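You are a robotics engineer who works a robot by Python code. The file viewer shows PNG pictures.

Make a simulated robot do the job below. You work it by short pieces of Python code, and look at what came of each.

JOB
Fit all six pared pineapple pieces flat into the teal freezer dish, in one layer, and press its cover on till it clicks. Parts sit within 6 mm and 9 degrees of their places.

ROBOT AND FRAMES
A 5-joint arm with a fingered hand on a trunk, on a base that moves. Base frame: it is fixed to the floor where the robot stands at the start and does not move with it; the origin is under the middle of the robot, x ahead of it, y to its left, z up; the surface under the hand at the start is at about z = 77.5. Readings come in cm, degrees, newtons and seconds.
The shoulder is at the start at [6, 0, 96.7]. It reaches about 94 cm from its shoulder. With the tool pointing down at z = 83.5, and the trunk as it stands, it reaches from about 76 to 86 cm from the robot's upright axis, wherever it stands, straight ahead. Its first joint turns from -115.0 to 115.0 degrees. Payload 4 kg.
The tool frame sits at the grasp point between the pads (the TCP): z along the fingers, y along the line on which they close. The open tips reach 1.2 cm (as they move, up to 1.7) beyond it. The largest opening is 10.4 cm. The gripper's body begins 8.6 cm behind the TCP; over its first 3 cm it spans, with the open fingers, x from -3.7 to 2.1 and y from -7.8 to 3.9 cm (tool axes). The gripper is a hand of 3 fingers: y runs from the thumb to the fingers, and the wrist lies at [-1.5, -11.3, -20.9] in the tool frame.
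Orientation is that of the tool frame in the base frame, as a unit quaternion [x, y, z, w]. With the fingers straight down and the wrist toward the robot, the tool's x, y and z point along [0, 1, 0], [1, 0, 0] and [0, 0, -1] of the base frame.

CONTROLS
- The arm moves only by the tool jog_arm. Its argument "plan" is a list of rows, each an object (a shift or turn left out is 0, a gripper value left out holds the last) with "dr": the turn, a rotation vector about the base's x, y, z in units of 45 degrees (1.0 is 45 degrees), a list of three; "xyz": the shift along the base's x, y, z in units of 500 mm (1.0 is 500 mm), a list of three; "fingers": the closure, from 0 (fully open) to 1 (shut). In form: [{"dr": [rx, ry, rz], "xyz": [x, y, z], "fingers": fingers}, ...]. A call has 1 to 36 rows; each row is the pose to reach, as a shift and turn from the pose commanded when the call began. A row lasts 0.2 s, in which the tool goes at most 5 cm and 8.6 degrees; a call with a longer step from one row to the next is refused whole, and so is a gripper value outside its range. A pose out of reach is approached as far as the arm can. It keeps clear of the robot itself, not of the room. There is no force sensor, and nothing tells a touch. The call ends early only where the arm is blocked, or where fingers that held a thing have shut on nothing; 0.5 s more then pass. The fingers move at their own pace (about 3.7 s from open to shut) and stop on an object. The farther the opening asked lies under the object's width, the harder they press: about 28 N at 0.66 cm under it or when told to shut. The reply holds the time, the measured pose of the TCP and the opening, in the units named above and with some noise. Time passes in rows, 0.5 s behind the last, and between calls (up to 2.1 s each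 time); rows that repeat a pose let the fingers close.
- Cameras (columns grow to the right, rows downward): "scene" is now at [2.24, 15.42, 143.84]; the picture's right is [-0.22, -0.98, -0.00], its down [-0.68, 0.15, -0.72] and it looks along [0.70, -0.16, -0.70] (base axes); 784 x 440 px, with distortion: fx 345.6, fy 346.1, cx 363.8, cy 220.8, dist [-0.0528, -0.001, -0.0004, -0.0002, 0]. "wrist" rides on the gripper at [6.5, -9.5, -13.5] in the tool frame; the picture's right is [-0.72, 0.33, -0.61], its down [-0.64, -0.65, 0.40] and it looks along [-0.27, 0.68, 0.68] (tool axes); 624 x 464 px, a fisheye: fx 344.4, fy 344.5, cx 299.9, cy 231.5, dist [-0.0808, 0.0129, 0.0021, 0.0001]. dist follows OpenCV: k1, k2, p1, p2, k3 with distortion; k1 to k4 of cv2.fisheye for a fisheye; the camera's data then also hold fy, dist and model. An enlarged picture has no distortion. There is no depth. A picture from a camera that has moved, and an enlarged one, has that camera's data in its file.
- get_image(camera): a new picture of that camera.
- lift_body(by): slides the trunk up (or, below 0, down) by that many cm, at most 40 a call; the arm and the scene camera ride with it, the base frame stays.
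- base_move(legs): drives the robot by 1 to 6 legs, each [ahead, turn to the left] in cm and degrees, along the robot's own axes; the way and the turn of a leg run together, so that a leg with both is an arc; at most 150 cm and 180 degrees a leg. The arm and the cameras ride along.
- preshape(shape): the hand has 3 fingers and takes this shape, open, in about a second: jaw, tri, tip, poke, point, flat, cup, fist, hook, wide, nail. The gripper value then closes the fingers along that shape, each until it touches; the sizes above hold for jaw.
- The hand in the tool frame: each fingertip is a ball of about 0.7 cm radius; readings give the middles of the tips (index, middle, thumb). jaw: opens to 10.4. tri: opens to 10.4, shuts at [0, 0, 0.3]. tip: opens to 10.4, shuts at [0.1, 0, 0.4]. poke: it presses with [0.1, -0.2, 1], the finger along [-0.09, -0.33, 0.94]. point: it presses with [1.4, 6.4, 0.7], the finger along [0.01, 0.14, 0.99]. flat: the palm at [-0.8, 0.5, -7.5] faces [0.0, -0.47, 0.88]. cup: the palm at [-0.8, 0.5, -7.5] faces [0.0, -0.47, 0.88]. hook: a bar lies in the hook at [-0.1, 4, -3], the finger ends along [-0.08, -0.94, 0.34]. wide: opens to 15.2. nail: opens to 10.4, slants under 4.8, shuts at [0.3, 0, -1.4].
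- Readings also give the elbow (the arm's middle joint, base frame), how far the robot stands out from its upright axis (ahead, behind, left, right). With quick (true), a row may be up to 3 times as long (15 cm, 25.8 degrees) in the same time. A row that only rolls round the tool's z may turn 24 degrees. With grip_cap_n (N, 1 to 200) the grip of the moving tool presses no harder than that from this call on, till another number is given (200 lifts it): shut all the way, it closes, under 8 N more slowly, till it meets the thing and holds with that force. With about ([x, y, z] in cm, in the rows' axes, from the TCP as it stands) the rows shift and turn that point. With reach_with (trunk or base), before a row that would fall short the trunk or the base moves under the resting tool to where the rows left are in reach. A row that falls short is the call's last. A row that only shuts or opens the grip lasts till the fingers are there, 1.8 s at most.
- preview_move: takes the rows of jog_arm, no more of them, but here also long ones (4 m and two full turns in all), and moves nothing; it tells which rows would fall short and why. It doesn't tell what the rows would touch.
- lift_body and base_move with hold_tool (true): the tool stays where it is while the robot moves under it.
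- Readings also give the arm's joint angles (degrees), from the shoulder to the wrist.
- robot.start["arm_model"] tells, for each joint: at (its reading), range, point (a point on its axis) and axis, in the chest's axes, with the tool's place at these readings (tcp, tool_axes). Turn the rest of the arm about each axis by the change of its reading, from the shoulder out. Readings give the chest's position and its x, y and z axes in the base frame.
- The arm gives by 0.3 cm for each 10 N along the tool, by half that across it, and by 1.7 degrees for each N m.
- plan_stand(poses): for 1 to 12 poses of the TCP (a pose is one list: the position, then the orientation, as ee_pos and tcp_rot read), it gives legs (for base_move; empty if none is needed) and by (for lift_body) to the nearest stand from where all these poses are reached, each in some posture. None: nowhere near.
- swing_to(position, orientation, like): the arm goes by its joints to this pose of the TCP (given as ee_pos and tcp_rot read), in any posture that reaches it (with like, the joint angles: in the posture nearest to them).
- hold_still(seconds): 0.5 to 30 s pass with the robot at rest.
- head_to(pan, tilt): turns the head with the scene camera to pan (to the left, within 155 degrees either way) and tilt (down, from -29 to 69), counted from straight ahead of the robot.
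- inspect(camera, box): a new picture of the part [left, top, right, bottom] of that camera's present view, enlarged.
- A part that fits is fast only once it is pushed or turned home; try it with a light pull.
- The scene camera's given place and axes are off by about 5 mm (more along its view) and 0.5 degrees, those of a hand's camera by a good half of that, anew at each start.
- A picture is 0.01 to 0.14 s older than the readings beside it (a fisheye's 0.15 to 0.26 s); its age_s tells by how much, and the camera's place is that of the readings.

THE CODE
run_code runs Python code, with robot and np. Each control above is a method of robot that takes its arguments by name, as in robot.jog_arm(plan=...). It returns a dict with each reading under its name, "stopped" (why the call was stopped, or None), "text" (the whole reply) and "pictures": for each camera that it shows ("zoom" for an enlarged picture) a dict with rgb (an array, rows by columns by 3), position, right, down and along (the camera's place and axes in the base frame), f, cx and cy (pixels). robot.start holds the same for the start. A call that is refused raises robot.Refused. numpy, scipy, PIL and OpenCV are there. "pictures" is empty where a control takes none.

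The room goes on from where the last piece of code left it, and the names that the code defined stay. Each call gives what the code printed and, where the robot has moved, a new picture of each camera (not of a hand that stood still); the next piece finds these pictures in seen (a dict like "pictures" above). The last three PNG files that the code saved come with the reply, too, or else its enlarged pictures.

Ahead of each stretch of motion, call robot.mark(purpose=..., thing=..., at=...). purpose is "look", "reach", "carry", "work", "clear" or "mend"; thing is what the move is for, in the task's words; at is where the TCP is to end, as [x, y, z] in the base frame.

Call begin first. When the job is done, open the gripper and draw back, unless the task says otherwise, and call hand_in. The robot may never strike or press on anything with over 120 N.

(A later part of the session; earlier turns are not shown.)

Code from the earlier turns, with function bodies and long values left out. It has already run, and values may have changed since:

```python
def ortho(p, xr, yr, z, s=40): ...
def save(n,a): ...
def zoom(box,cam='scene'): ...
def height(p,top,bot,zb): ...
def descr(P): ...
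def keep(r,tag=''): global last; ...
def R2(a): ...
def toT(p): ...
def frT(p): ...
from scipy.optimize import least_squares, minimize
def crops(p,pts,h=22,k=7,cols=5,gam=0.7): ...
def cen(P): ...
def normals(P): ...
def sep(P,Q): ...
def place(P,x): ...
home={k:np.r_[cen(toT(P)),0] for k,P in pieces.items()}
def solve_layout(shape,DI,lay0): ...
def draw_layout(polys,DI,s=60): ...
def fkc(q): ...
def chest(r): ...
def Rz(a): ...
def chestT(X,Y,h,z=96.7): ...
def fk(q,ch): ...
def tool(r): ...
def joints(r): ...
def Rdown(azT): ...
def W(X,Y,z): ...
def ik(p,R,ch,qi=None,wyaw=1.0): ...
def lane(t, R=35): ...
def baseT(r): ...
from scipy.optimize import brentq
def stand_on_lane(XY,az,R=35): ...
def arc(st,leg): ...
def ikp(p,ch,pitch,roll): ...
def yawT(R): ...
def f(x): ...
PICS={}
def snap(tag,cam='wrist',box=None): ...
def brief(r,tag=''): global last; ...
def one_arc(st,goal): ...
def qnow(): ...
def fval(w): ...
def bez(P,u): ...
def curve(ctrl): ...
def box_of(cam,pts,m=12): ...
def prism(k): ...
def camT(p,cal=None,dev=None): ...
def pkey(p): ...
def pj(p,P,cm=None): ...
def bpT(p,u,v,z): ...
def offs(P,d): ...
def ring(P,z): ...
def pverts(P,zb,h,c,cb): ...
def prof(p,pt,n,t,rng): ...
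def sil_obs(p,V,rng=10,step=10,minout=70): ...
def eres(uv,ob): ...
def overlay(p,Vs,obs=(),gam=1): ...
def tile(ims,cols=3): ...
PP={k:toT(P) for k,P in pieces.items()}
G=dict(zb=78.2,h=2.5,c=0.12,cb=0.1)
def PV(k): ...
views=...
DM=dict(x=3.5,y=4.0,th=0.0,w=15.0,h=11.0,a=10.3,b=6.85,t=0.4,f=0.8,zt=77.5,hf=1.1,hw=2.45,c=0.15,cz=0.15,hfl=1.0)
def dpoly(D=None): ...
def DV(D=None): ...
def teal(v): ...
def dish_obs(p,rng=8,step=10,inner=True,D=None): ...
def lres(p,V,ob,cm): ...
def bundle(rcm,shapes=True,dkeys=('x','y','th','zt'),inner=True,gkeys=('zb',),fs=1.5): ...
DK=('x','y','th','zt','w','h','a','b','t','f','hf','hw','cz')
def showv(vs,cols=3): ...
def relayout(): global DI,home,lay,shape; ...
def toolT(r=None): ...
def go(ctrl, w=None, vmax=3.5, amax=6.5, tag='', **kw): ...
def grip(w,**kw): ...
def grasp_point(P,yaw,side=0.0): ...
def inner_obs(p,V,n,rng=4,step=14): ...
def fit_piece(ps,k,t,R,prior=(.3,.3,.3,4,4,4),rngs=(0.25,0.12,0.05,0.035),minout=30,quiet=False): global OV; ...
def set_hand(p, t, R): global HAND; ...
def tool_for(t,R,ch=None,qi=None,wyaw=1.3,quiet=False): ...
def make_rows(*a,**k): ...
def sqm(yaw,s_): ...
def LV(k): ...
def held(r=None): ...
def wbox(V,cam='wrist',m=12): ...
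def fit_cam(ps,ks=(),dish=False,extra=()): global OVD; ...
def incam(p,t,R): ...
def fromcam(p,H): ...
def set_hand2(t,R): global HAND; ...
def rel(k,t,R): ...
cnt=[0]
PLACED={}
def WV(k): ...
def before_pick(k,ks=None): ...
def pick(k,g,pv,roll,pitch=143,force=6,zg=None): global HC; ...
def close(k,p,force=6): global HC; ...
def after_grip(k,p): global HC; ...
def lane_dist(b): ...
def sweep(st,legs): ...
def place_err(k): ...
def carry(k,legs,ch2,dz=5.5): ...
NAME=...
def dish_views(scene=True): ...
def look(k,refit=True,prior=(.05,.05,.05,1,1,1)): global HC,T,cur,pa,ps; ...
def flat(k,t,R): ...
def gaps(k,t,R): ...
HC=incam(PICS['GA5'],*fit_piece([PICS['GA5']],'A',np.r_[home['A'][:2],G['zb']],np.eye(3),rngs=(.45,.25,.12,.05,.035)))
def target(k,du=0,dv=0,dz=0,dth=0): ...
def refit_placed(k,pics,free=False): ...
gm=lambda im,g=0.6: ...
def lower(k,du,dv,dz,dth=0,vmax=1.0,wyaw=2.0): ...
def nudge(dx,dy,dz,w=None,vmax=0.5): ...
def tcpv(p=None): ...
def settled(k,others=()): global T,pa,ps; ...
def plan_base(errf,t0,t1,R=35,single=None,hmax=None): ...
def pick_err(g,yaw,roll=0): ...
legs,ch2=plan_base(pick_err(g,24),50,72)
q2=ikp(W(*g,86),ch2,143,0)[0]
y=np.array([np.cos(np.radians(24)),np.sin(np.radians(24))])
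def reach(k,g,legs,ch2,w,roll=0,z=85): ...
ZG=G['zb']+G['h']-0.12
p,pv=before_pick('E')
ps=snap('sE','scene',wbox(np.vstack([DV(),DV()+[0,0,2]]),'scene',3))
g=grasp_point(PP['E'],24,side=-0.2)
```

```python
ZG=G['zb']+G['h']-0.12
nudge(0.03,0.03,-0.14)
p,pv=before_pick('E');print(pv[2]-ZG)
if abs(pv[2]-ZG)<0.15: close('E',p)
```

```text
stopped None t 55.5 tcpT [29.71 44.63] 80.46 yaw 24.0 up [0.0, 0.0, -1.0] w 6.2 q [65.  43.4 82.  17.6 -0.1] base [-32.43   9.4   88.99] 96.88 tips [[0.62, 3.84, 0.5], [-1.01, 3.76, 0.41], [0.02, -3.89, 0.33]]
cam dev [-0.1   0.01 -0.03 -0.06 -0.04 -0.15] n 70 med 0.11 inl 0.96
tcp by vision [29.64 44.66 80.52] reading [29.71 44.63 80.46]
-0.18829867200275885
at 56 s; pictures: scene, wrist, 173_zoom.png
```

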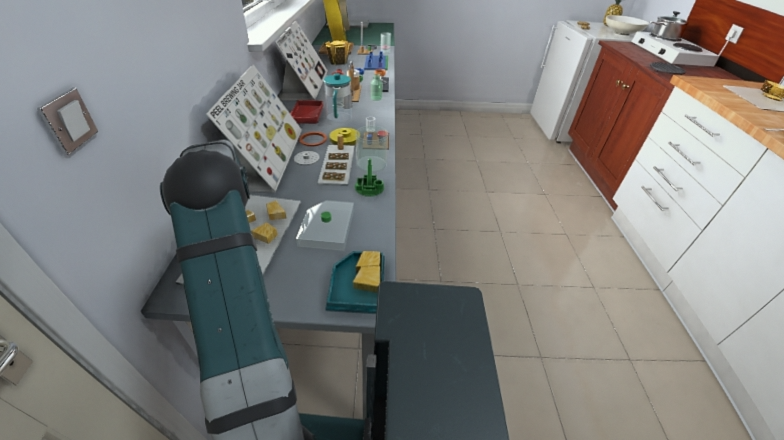

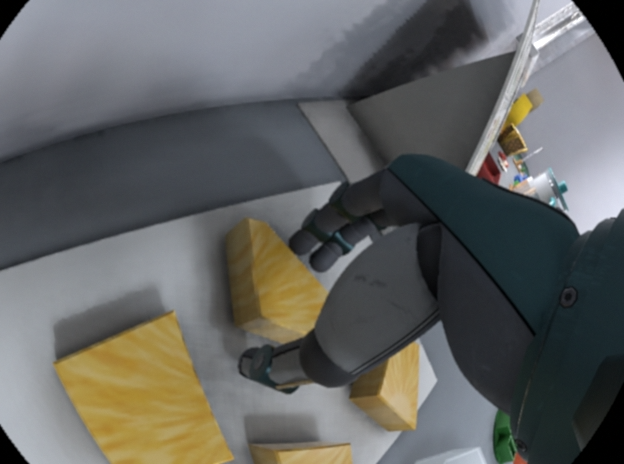

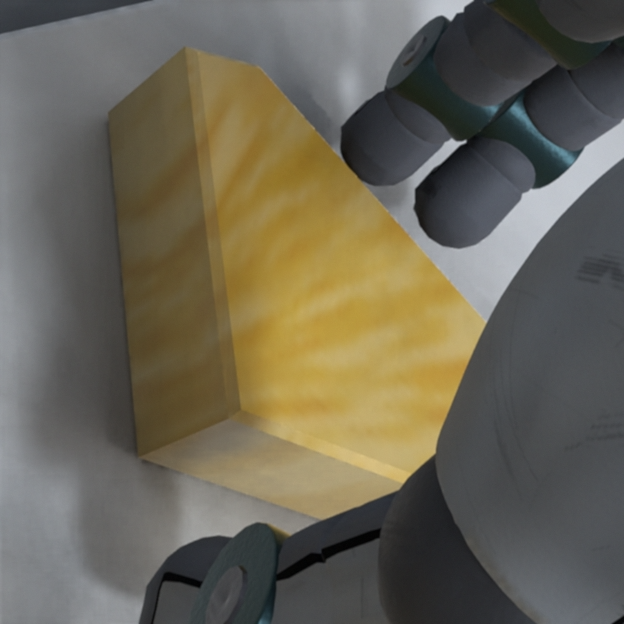

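```python
close('E',p)
```

```text
grip stopped None t 57.4 tcpT [29.71 44.64] 80.48 yaw 24.0 up [0.0, 0.0, -1.0] w 3.5 q [65.  43.3 82.  17.6 -0.1] base [-32.43   9.39  88.99] 96.88 tips [[0.62, 2.56, 0.49], [-1.08, 2.35, 0.38], [0.03, -2.57, 0.37]]
E fit n 146 med 0.1 inl 0.97 d [-0.    0.    0.   -0.14  0.03 -0.07] sd [0.   0.   0.01 0.05 0.04 0.04] pos [29.89 44.94 78.32] eul [-0.07 -0.14  0.03]
E fit n 107 med 0.19 inl 0.93 d [-0.03 -0.06 -0.08 -0.24  0.98  1.26] sd [0.01 0.   0.01 0.11 0.08 0.08] pos [29.83 44.87 78.24] eul [ 1.26 -0.25  0.98]
E fit n 107 med 0.18 inl 0.88 d [-0.25 -0.08  0.19 -0.29  0.26  0.64] sd [0.01 0.   0.01 0.11 0.08 0.08] pos [29.63 44.85 78.51] eul [ 0.64 -0.3   0.26]
squeeze 0.9913204911378324
E fit n 107 med 0.18 inl 0.92 d [-0.09 -0.06 -0.   -0.24  0.77  1.09] sd [0.01 0.   0.01 0.11 0.08 0.08] pos [29.77 44.87 78.32] eul [ 1.08 -0.25  0.77]
at 57 s; pictures: scene, wrist, grip15.png
```

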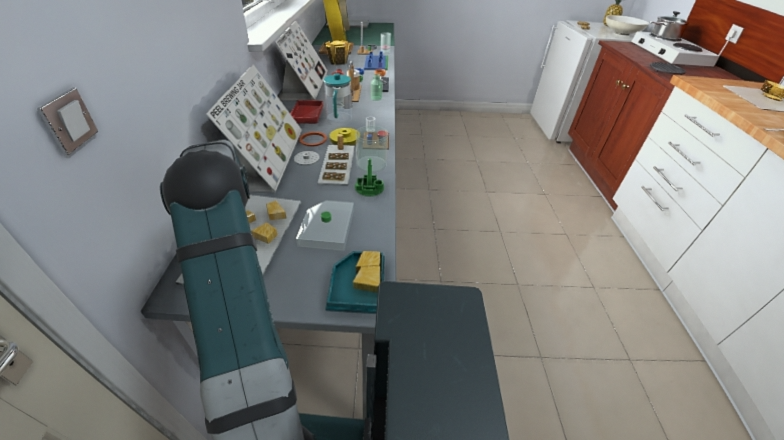

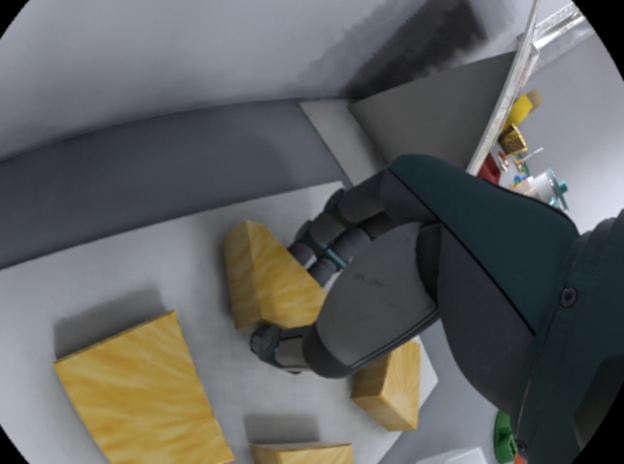

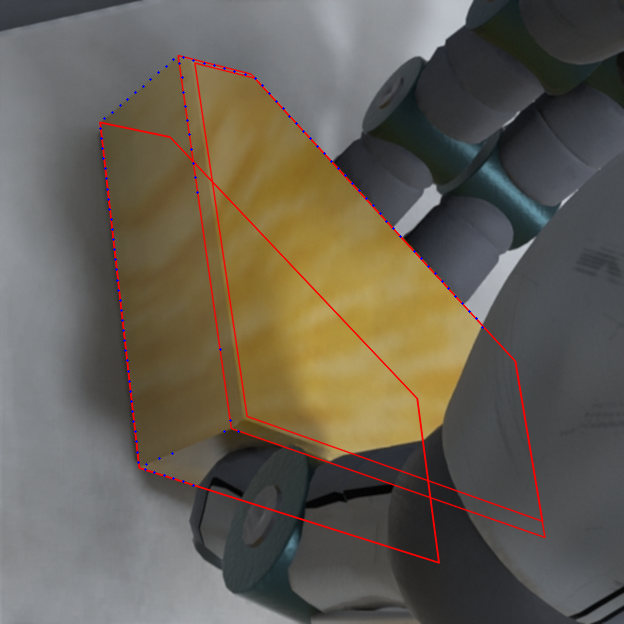

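```python
def recheck(k):
    global HC
    cnt[0]+=1;t,R=held();pa=snap('H%d'%cnt[0],box=wbox(LV(k)@R.T+t));t,R=fromcam(pa,HC)
    t,R=fit_piece([pa],k,t,R,prior=(.08,.08,.05,1,1,2),rngs=(0.2,0.1,0.069,0.05,0.035));HC=incam(pa,t,R);set_hand2(t,R);save('held%d.png'%cnt[0],OV[0])
legs,ch2=plan_base(place_err('E'),0,20,R=35.5,hmax=163)
carry('E',[],ch2)
recheck('E')
legs,ch2=plan_base(place_err('E'),0,20,R=35.5,hmax=163);tool_for(*target('E',dz=2),ch=ch2)
for b in sweep(baseT(last),legs)[1::2]: print(b,toT(fk(joints(last),chestT(*b))[0]))
```

```text
lane t 6.7 [ -3.65 -31.87 163.  ]
1 cost 6.31 [-53.94  71.22] end [ -3.74 -32.2  160.21] least way to leg 33.7 err 0.01
2 cost 0.32 [  3.49  -8.25 -58.09  82.71] end [ -3.87 -32.18 163.46] least way to leg 34.5 err -0.0
q [106.07  10.09 125.24   6.87  -0.17] rot err [-0. -0. -0.] pos err 0.0
 stopped None t 61.5 tcpT [14.86  2.47] 86.32 yaw -17.1 up [-0.003, 0.015, -1.0] w 3.45 q [106.1   9.8 125.3   7.   -0.2] base [-32.43   9.39  88.99] 96.88 tips [[0.63, 2.41, 0.4], [-1.13, 2.11, 0.38], [0.03, -2.57, 0.37]]
E fit n 107 med 0.12 inl 1.0 d [ 0.01  0.   -0.11  0.2   0.51 -0.34] sd [0.01 0.   0.01 0.06 0.1  0.07] pos [15.1   2.49 84.07] eul [-40.25   0.18   0.31]
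lane t 6.5 [ -3.48 -31.9  163.  ]
1 cost 6.07 [-54.1   71.38] end [ -3.61 -32.27 160.37] least way to leg 33.7 err 0.01
2 cost 0.38 [  4.42  -9.39 -59.17  83.92] end [ -3.72 -32.25 163.52] least way to leg 34.5 err -0.0
q [105.83  14.12 127.17   0.49  -0.23] rot err [-0. -0. -0.] pos err 0.0
[-32.4   10.28  87.11] [14.53  1.8 ]
[-32.35  11.16  85.23] [14.29  1.15]
[-32.26  12.04  83.35] [14.02  0.5 ]
[-32.14  12.91  81.48] [13.74 -0.13]
[-32.    13.78  79.6 ] [13.43 -0.76]
[-32.41   2.    96.38] [15.28  1.19]
[-29.4   -9.4  113.17] [16.49  3.6 ]
[-23.23 -19.45 129.95] [16.95  6.25]
[-14.42 -27.29 146.73] [16.63  8.92]
[ -3.72 -32.25 163.52] [15.55 11.38]
at 62 s; pictures: scene, wrist, held16.png
```

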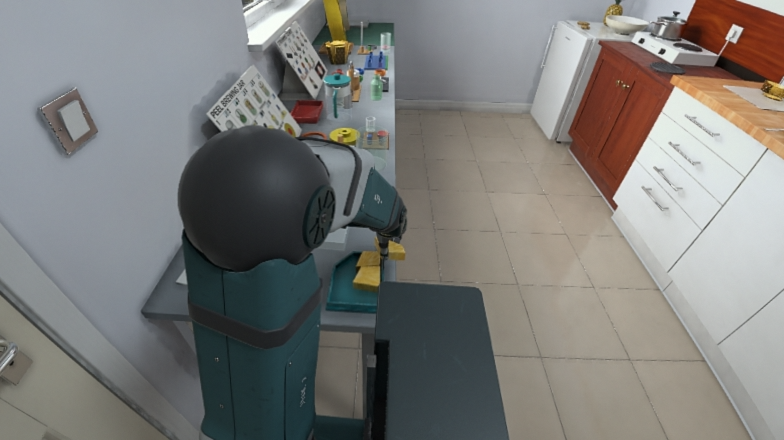

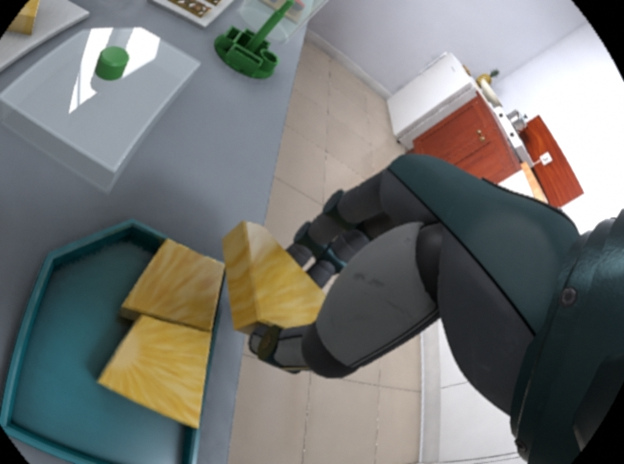

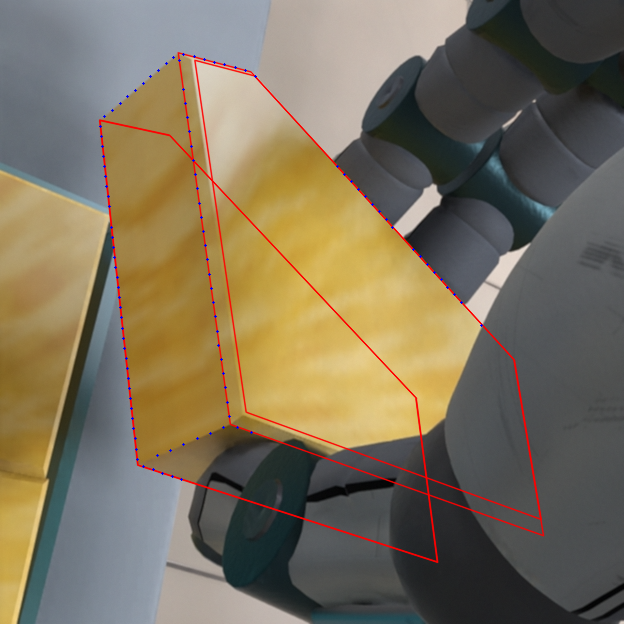

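```python
T,ps=dish_views(False)
for k in 'AB': refit_placed(k,T[:3],True);refit_placed(k,T[:3])
legs,ch2=plan_base(place_err('E'),0,20,R=36,hmax=162,single=True);tool_for(*target('E',dz=2),ch=ch2)
brief(robot.base_move(legs=legs),'base')
t,R=look('E');tool_for(*target('E',dz=2))
```

```text
cam dev [-0.03 -0.16  0.01  0.2  -0.24  0.13] n 76 med 0.07 inl 0.99
A fit n 89 med 0.17 inl 0.87 d [-0.1  -0.26  0.14 -0.3  -1.51  0.2 ] sd [0.02 0.02 0.04 0.4  0.35 0.12] pos [15.61  6.93 78.77] eul [-76.52  -0.29  -1.51]
A off place [-0.244, 0.067, 0.14] rot [-0.31 -1.51  0.88]
A gaps {'bottom': 0.13, 'right': 0.31, 'B': -0.04}
A fit n 84 med 0.48 inl 0.68 d [ 0.04 -0.02  0.    0.01 -0.01  0.04] sd [0.   0.   0.   0.02 0.02 0.09] pos [15.65  6.91 78.63] eul [-76.49   0.01  -0.01]
A off place [-0.205, 0.048, 0.001] rot [ 0.01 -0.01  0.92]
A gaps {'bottom': 0.11, 'right': 0.27, 'B': -0.01}
B fit n 165 med 0.1 inl 0.98 d [ 0.06 -0.22  0.11 -5.88 -0.34 -0.06] sd [0.01 0.07 0.16 1.66 0.26 0.07] pos [10.53  6.61 78.75] eul [-178.92   -5.89   -0.34]
B off place [-0.089, -0.262, 0.123] rot [-5.89 -0.25  1.68]
B gaps {'bottom': -0.24, 'A': -0.03}
B fit n 163 med 0.2 inl 0.7 d [ 0.02  0.11 -0.   -0.   -0.01  0.08] sd [0.   0.   0.   0.02 0.02 0.04] pos [10.55  6.72 78.63] eul [-178.85   -0.     -0.01]
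B off place [-0.069, -0.152, -0.001] rot [-0.   -0.01  1.76]
B gaps {'bottom': -0.15, 'A': -0.06}
lane t 6.8 [ -3.74 -32.36 162.  ]
1 cost 10.61 [-54.3   69.88] end [ -3.97 -32.92 158.87] least way to leg 33.9 err 0.01
q [101.14  14.42 126.74   0.63  -0.19] rot err [0.01 0.01 0.01] pos err 0.0
base stopped None t 65.3 tcpT [18.88  9.16] 86.37 yaw 52.8 up [-0.004, 0.016, -1.0] w 3.45 q [106.2   9.8 125.3   7.   -0.3] base [ -4.12 -32.6  158.69] 96.71 tips [[0.63, 2.41, 0.4], [-1.13, 2.11, 0.38], [0.03, -2.57, 0.37]]
cam dev [ 0.05  0.09  0.19 -0.13  0.19  0.06] n 291 med 0.07 inl 1.0
cam dev [-0.1  -0.28 -0.22 -0.2   0.05 -0.09] n 164 med 0.18 inl 0.95
as before: E off place [3.555, -2.412, 5.442] rot [-0.39  0.13 -5.4 ]
E fit n 126 med 0.17 inl 0.95 d [-0.01 -0.01  0.01 -0.02  0.07 -0.03] sd [0.01 0.   0.01 0.09 0.04 0.06] pos [18.94  9.3  84.08] eul [29.18 -0.4   0.22]
E off place [3.545, -2.42, 5.452] rot [-0.41  0.2  -5.43]
E gaps {'right': -3.39, 'chamfer': -0.74, 'A': -1.32}
q [101.21  13.93 127.     0.73  -0.81] rot err [-0.15 -0.23 -0.11] pos err 0.0
at 65 s; pictures: scene, wrist, look18.png
```

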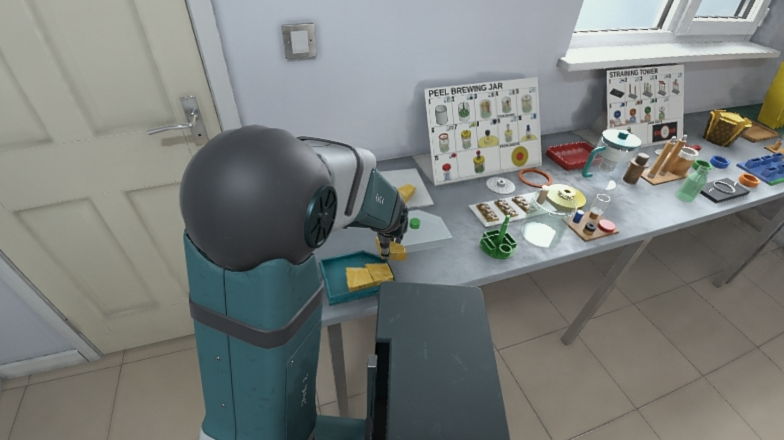

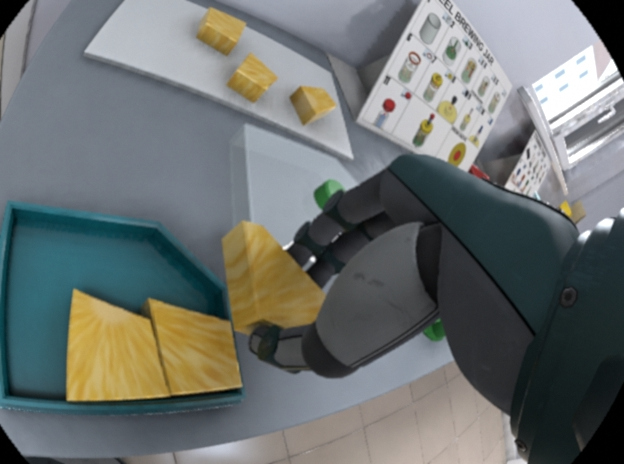

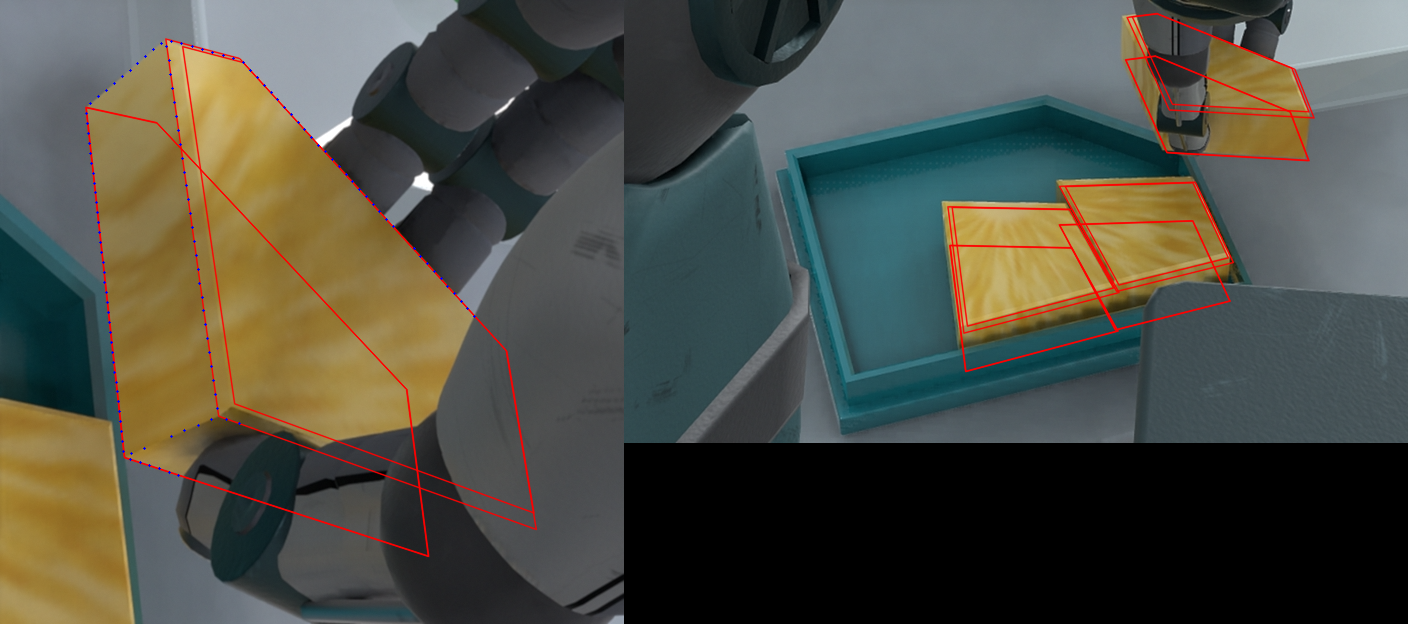

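```python
PLACED['A']=target('A',-0.19,0.32,0,0.7);PLACED['B']=target('B',-0.16,0.15,0,1.7)
for k in 'AB':
    print('scene');refit_placed(k,[ps]);print('wrist');refit_placed(k,T[:3],True);refit_placed(k,T[:3])
snap('wCDF',box=[185,0,345,135]);views['wCDF']='CDF';snap('cov3',box=[215,110,375,250])
save('o9.png',tile([overlay(p_,[(DV()[10:25],5)]+[(WV(k)[8:],4) for k in 'AB']) for p_ in (T[0],T[2],ps)]))
```

```text
scene
A fit n 38 med 0.2 inl 0.82 d [0.   0.06 0.   0.   0.   0.49] sd [0.01 0.01 0.   0.02 0.02 0.19] pos [15.67  7.24 78.63] eul [-76.22   0.     0.  ]
A off place [-0.188, 0.376, 0.0] rot [0.   0.   1.19]
A gaps {'bottom': 0.43, 'right': 0.24, 'B': 0.06}
wrist
A fit n 145 med 0.13 inl 0.79 d [-0.11 -0.05  0.16 -0.41 -0.7  -0.63] sd [0.01 0.   0.02 0.27 0.15 0.07] pos [15.59  7.18 78.79] eul [-76.85  -0.41  -0.7 ]
A off place [-0.271, 0.311, 0.158] rot [-0.41 -0.7   0.56]
A gaps {'bottom': 0.39, 'right': 0.35, 'B': -0.05}
A fit n 140 med 0.58 inl 0.61 d [ 0.07  0.03  0.    0.   -0.01  0.42] sd [0.   0.   0.   0.02 0.02 0.07] pos [15.65  7.2  78.63] eul [-76.44   0.    -0.01]
A off place [-0.205, 0.337, 0.002] rot [ 0.   -0.01  0.97]
A gaps {'bottom': 0.4, 'right': 0.26, 'B': 0.03}
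scene
B fit n 35 med 0.13 inl 0.91 d [ 0.04  0.03 -0.   -0.   -0.    0.39] sd [0.01 0.01 0.   0.02 0.02 0.16] pos [10.5   7.05 78.63] eul [-178.53   -0.     -0.  ]
B off place [-0.119, 0.179, -0.0] rot [-0.   -0.    2.09]
B gaps {'bottom': 0.16, 'A': -0.03}
wrist
B fit n 114 med 0.08 inl 1.0 d [-0.06 -0.03  0.08  4.3  -2.22 -0.4 ] sd [0.   0.   0.01 1.19 0.53 0.05] pos [10.52  7.16 78.72] eul [-179.02    4.29   -2.24]
B off place [-0.103, 0.287, 0.092] rot [ 4.26 -2.3   1.68]
B gaps {'bottom': 0.31, 'A': -0.04}
B fit n 112 med 0.31 inl 0.68 d [-0.09 -0.15  0.    0.   -0.    0.23] sd [0.   0.   0.   0.02 0.02 0.05] pos [10.43  7.01 78.63] eul [-178.79    0.     -0.  ]
B off place [-0.19, 0.139, 0.001] rot [ 0.   -0.    1.83]
B gaps {'bottom': 0.14, 'A': 0.06}
at 65 s; pictures: none, as the robot has not moved
```

View /workdir/runs/start0/o9.png

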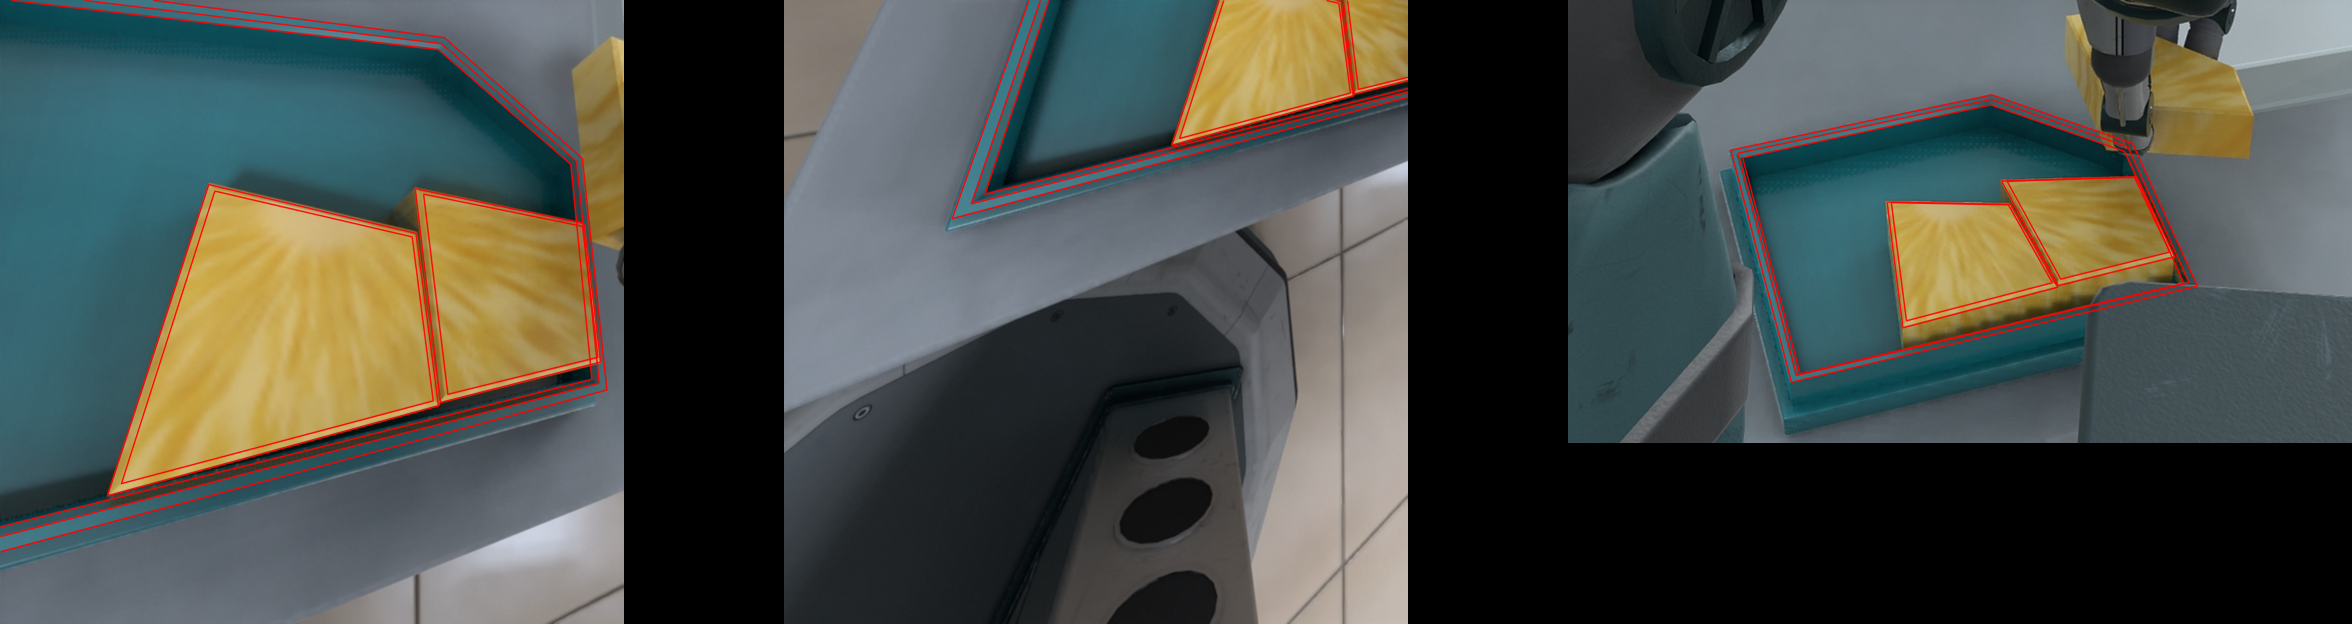

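```python
FLOOR=1.2;DM['hfl']=FLOOR
for k in 'AB': refit_placed(k,T[:3]+[ps])
def lower2(k,du,dv,dz,dth=0,vmax=1.5,wyaw=2.0):
    c,e,q=tool_for(*target(k,du,dv,dz,dth),qi=joints(last),wyaw=wyaw);z0=fk(qnow(),chest(last))[0][2];gaps(k,*target(k,du,dv,dz,dth))
    return go([[c[0],c[1],z0,c[3],c[4]],[c[0],c[1],z0*0.8+c[2]*0.2,c[3],c[4]],[c[0],c[1],z0*0.5+c[2]*0.5,c[3],c[4]],c],vmax=vmax)
lower2('E',-0.1,0.55,1.8,vmax=1.2)
t,R=look('E')
```

```text
A fit n 184 med 0.27 inl 0.79 d [-0.04 -0.01  0.    0.   -0.01 -0.29] sd [0.   0.   0.   0.02 0.02 0.05] pos [15.61  7.19 78.72] eul [-76.73   0.    -0.01]
A off place [-0.248, 0.328, 0.0] rot [ 0.   -0.01  0.68]
A gaps {'bottom': 0.4, 'right': 0.32, 'B': 0.0}
B fit n 149 med 0.46 inl 0.84 d [ 0.    0.01  0.    0.01 -0.    0.02] sd [0.   0.   0.   0.02 0.02 0.04] pos [10.43  7.02 78.72] eul [-178.77    0.01   -0.  ]
B off place [-0.187, 0.146, 0.0] rot [ 0.01 -0.    1.84]
B gaps {'bottom': 0.14, 'A': -0.0}
q [100.8   14.62 126.25   0.79  -0.43] rot err [-0.02 -0.03 -0.01] pos err 0.0
E gaps {'right': 0.2, 'chamfer': -0.25, 'top': -0.46, 'A': 0.32}
 stopped None t 67.2 tcpT [15.21 12.2 ] 82.71 yaw 58.0 up [-0.002, 0.022, -1.0] w 3.45 q [100.8  14.8 126.1   0.9  -0.2] base [ -4.12 -32.59 158.7 ] 96.71 tips [[0.63, 2.41, 0.4], [-1.13, 2.11, 0.38], [0.03, -2.57, 0.37]]
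cam dev [ 0.14 -0.15 -0.12  0.08 -0.    0.02] n 231 med 0.1 inl 1.0
cam dev [-0.07 -0.12 -0.1  -0.1   0.03 -0.05] n 122 med 0.12 inl 0.87
as before: E off place [-0.225, 0.664, 2.25] rot [0.1  0.15 0.17]
E fit n 122 med 0.16 inl 0.93 d [-0.01 -0.01  0.02 -0.02  0.02 -0.01] sd [0.   0.   0.01 0.09 0.05 0.06] pos [15.15 12.38 80.99] eul [34.77  0.08  0.17]
E off place [-0.239, 0.654, 2.271] rot [0.08 0.17 0.16]
E gaps {'right': 0.33, 'chamfer': -0.24, 'top': -0.55, 'A': 0.4}
at 67 s; pictures: scene, wrist, look19.png
```

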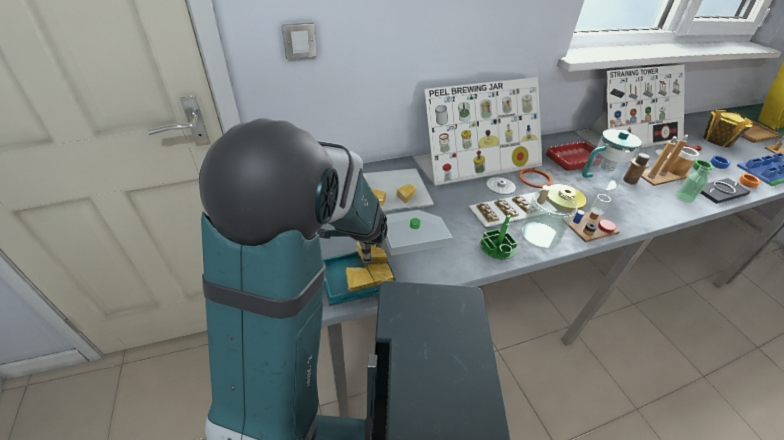

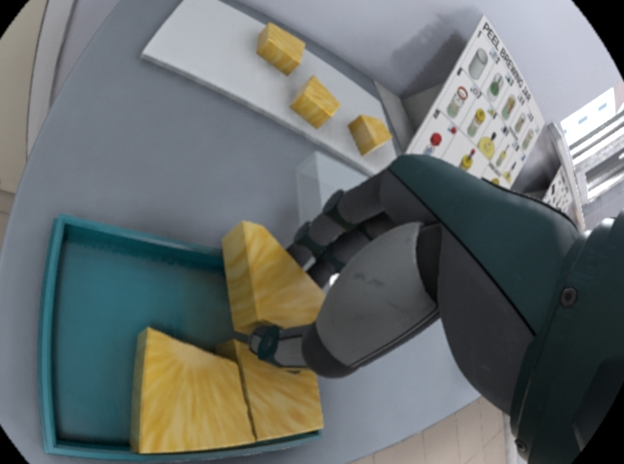

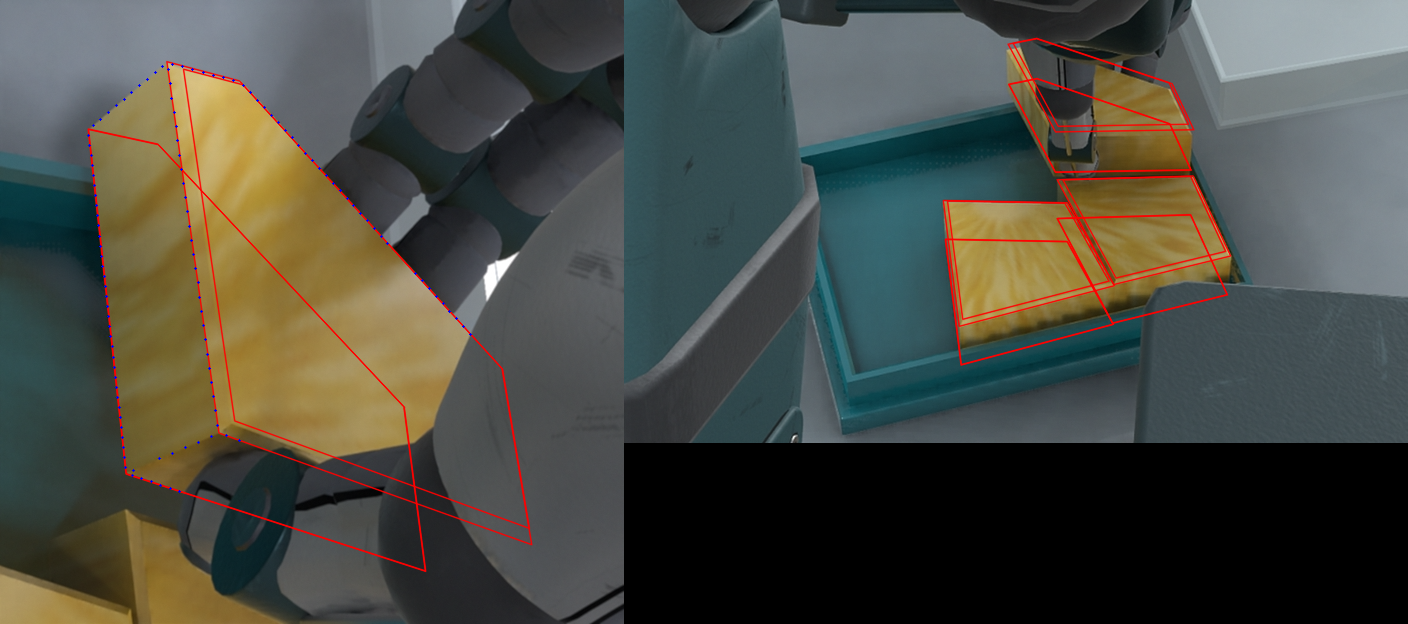

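```python
def slide(k,du,dv,dz,dth=0,vmax=0.35,wyaw=2.0):
    c,e,q=tool_for(*target(k,du,dv,dz,dth),qi=joints(last),wyaw=wyaw);print('dq',q-qnow());return go([c],vmax=vmax)
slide('E',-0.02,-0.08,1.65)
t,R=look('E',prior=(.1,.1,.05,2,2,3))
for k in 'AB': refit_placed(k,T[:3]+[ps])
gaps('E',t,R)
```

```text
q [101.38  14.97 127.32  -0.58  -0.69] rot err [-0.08 -0.13 -0.03] pos err 0.0
dq [ 0.62  0.15  1.2  -1.37 -0.55]
 stopped None t 68.6 tcpT [15.32 11.35] 82.35 yaw 57.8 up [-0.006, 0.021, -1.0] w 3.45 q [101.3  14.7 127.2  -0.3  -0.6] base [ -4.13 -32.62 158.71] 96.71 tips [[0.61, 2.51, 0.39], [-1.13, 2.11, 0.38], [0.14, -2.56, 0.3]]
cam dev [0.04 0.03 0.07 0.16 0.08 0.05] n 243 med 0.07 inl 0.99
cam dev [-0.05 -0.08 -0.05 -0.07  0.03 -0.04] n 111 med 0.09 inl 0.89
as before: E off place [-0.141, -0.014, 1.394] rot [ 0.02 -0.06 -0.04]
E fit n 101 med 0.16 inl 0.9 d [-0.    0.04  0.01 -0.62 -0.28 -0.2 ] sd [0.01 0.01 0.02 0.15 0.05 0.11] pos [15.26 11.73 80.13] eul [34.37 -0.6  -0.34]
E off place [-0.135, 0.002, 1.408] rot [-0.6  -0.34 -0.25]
E gaps {'right': 0.23, 'chamfer': 0.18, 'top': 0.08, 'B': 1.05, 'A': -0.23}
A fit n 59 med 2.36 inl 0.31 d [ 0.07 -0.24 -0.    0.    0.   -1.53] sd [0.01 0.01 0.   0.02 0.02 0.14] pos [15.68  6.96 78.72] eul [-78.25   0.     0.  ]
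A off place [-0.181, 0.093, -0.0] rot [ 0.    0.   -0.85]
A gaps {'bottom': 0.15, 'right': 0.26, 'B': -0.02}
B fit n 209 med 0.15 inl 0.85 d [-0.03 -0.01 -0.    0.   -0.   -0.29] sd [0.   0.   0.   0.02 0.02 0.02] pos [10.41  7.01 78.72] eul [-179.06    0.     -0.  ]
B off place [-0.215, 0.135, -0.002] rot [ 0.   -0.    1.56]
B gaps {'bottom': 0.15, 'A': 0.02}
E gaps {'right': 0.23, 'chamfer': 0.18, 'top': 0.08, 'B': 1.07, 'A': -0.02}
at 69 s; pictures: scene, wrist, look20.png
```

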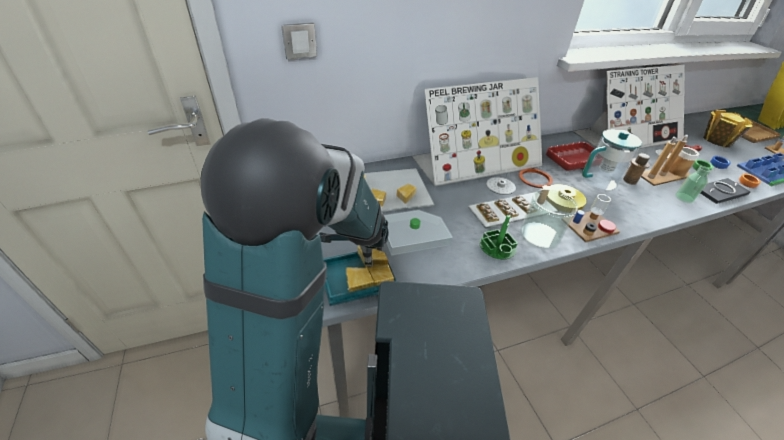

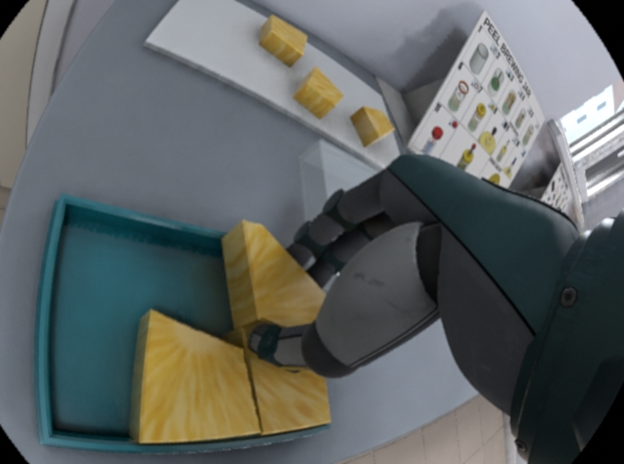

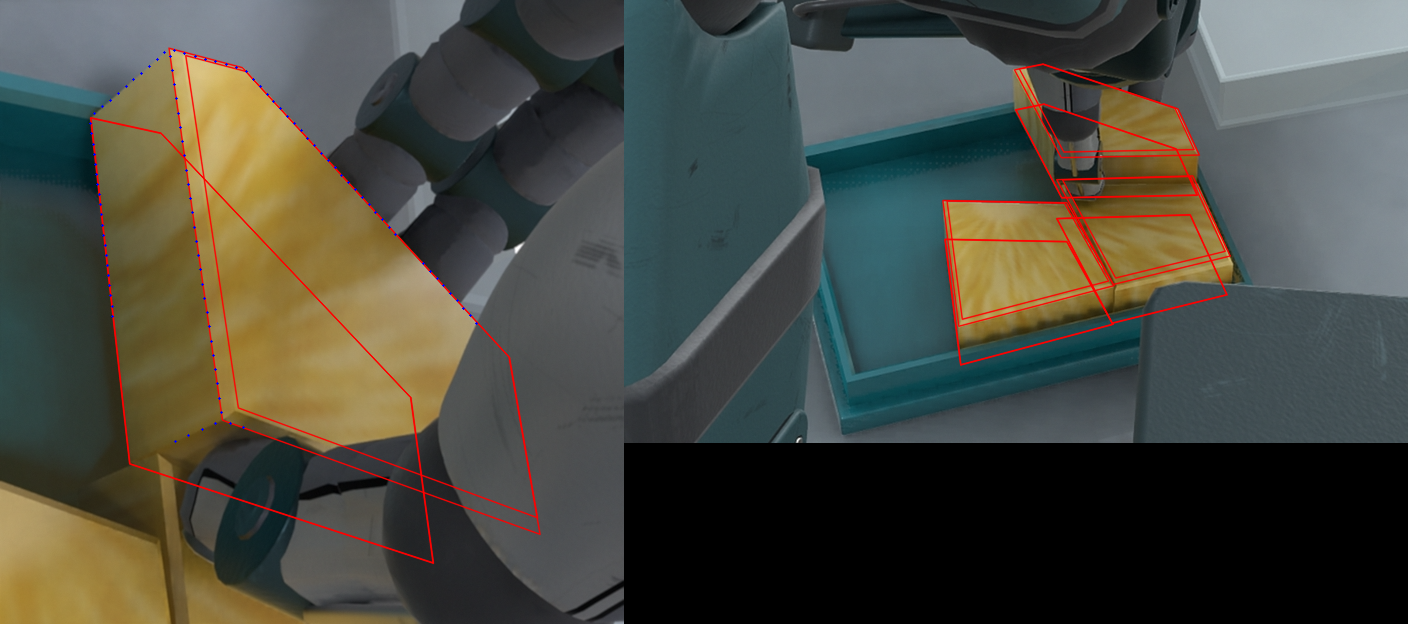

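```python
def release(k,w,upcm=0.3):
    p0=toolT()[0];robot.mark(purpose='clear',thing=NAME[k],at=W(p0[0],p0[1],p0[2]+4).tolist())
    up=[0,0,upcm/50];brief(robot.jog_arm(plan=[dict(xyz=up,fingers=fval(w))]*3 if upcm else [dict(fingers=fval(w))]))
release('E',5.2)
settled('E','AB');refit_placed('E',[pa,ps])
```

```text
stopped None t 69.6 tcpT [15.27 11.23] 82.41 yaw 57.8 up [-0.006, 0.021, -1.0] w 5.18 q [101.3  14.4 127.4  -0.2  -0.6] base [ -4.12 -32.6  158.7 ] 96.71 tips [[0.55, 3.35, 0.38], [-1.11, 3.32, 0.33], [-0.04, -3.56, 0.32]]
cam dev [-0.12  0.02  0.09  0.02  0.12  0.07] n 239 med 0.08 inl 1.0
cam dev [-0.06 -0.09 -0.06 -0.08  0.04 -0.03] n 119 med 0.09 inl 0.88
E fit n 128 med 0.11 inl 0.97 d [-0.39 -0.1  -0.07  0.04  0.01 -0.28] sd [0.01 0.01 0.01 0.12 0.05 0.08] pos [15.   11.62 78.65] eul [34.33  0.04  0.01]
E off place [-0.387, -0.102, -0.068] rot [ 0.04  0.01 -0.28]
E gaps {'right': 0.49, 'chamfer': 0.42, 'top': 0.18, 'B': 0.9, 'A': -0.19}
A fit n 76 med 0.62 inl 0.5 d [-0.12 -0.17 -0.    0.   -0.    0.25] sd [0.   0.   0.   0.02 0.02 0.08] pos [15.55  6.79 78.72] eul [-78.01   0.    -0.  ]
A off place [-0.302, -0.075, -0.0] rot [ 0.  -0.  -0.6]
A gaps {'bottom': -0.01, 'right': 0.39, 'B': -0.1, 'E': 0.02}
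B fit n 207 med 0.17 inl 0.79 d [-0.03 -0.01 -0.    0.    0.01 -0.41] sd [0.   0.   0.   0.02 0.02 0.03] pos [10.38  6.99 78.72] eul [-179.47    0.      0.01]
B off place [-0.245, 0.121, -0.001] rot [0.   0.01 1.15]
B gaps {'bottom': 0.15, 'A': -0.05, 'E': 0.93}
[15.25 11.23 82.38]
E fit n 128 med 0.16 inl 0.84 d [-0.03 -0.04 -0.   -0.   -0.   -0.06] sd [0.   0.   0.   0.02 0.02 0.04] pos [14.97 11.58 78.72] eul [34.28 -0.   -0.  ]
E off place [-0.421, -0.145, -0.001] rot [-0.   -0.   -0.34]
E gaps {'right': 0.52, 'chamfer': 0.47, 'top': 0.22, 'B': 0.88, 'A': -0.03}
at 70 s; pictures: scene, wrist, set21.png
```

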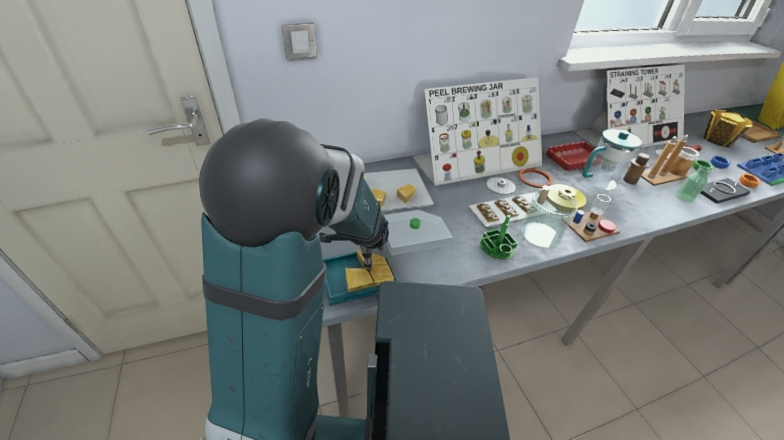

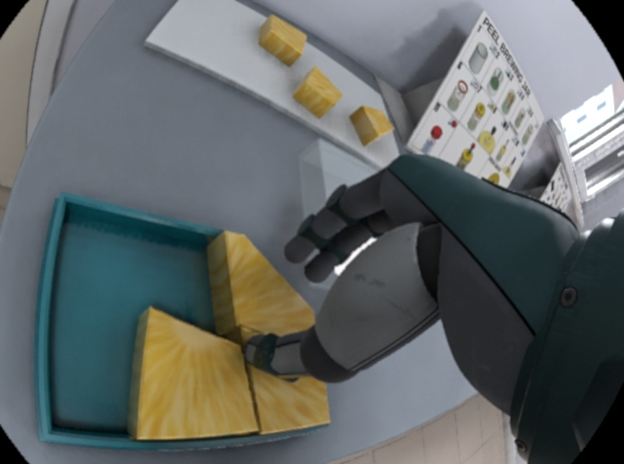

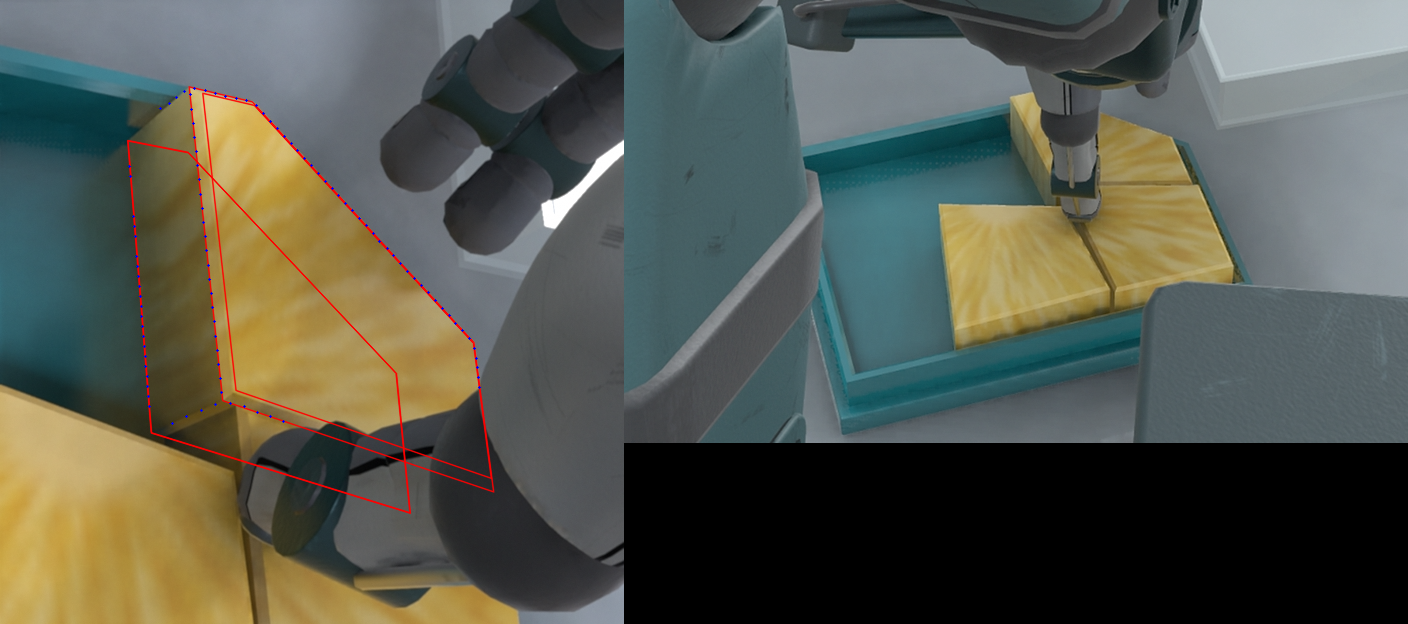

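```python
FLOOR=1.16;DM['hfl']=FLOOR
NAME.update(D='fourth pineapple piece',F='fifth pineapple piece',C='sixth pineapple piece')
print(np.degrees(np.arctan2(*normals(PP['D']).T[::-1])))
q,e,R=ikp(W(*home['D'][:2],80.7),chest(last),143,6);print(q,yawT(R))
g=grasp_point(PP['D'],yawT(R),side=0.1);y=np.array([np.cos(np.radians(yawT(R))),np.sin(np.radians(yawT(R)))]);print(g,'finger backs',g+4.9*y,PP['D'])
reach('D',g,[],chest(last),6.6,roll=6,z=83.5)
p,pv=before_pick('D');views[p['tag']]='D'
```

```text
[-113.67  -34.14   48.44  156.37]
[97.31 53.63 62.59 26.78  6.  ] 56.59503138297583
index,middle,thumb 3.09 2.84 3.23 width 4.8
[24.12 35.83] finger backs [26.82 39.93] [[21.47 34.43]
 [25.04 32.86]
 [27.31 36.21]
 [23.66 39.44]]
 stopped None t 72.5 tcpT [24.21 35.89] 83.47 yaw 56.9 up [0.059, -0.003, -0.998] w 6.62 q [97.2 51.9 61.2 29.9  5.6] base [ -4.13 -32.6  158.71] 96.71 tips [[0.57, 4.01, 0.38], [-1.06, 4.01, 0.43], [0.03, -4.07, 0.34]]
cam dev [-0.02  0.08 -0.18 -0.19 -0.01 -0.07] n 106 med 0.09 inl 0.99
tcp by vision [24.15 35.72 83.7 ] reading [24.21 35.89 83.47]
at 72 s; pictures: scene, wrist, 231_zoom.png
```

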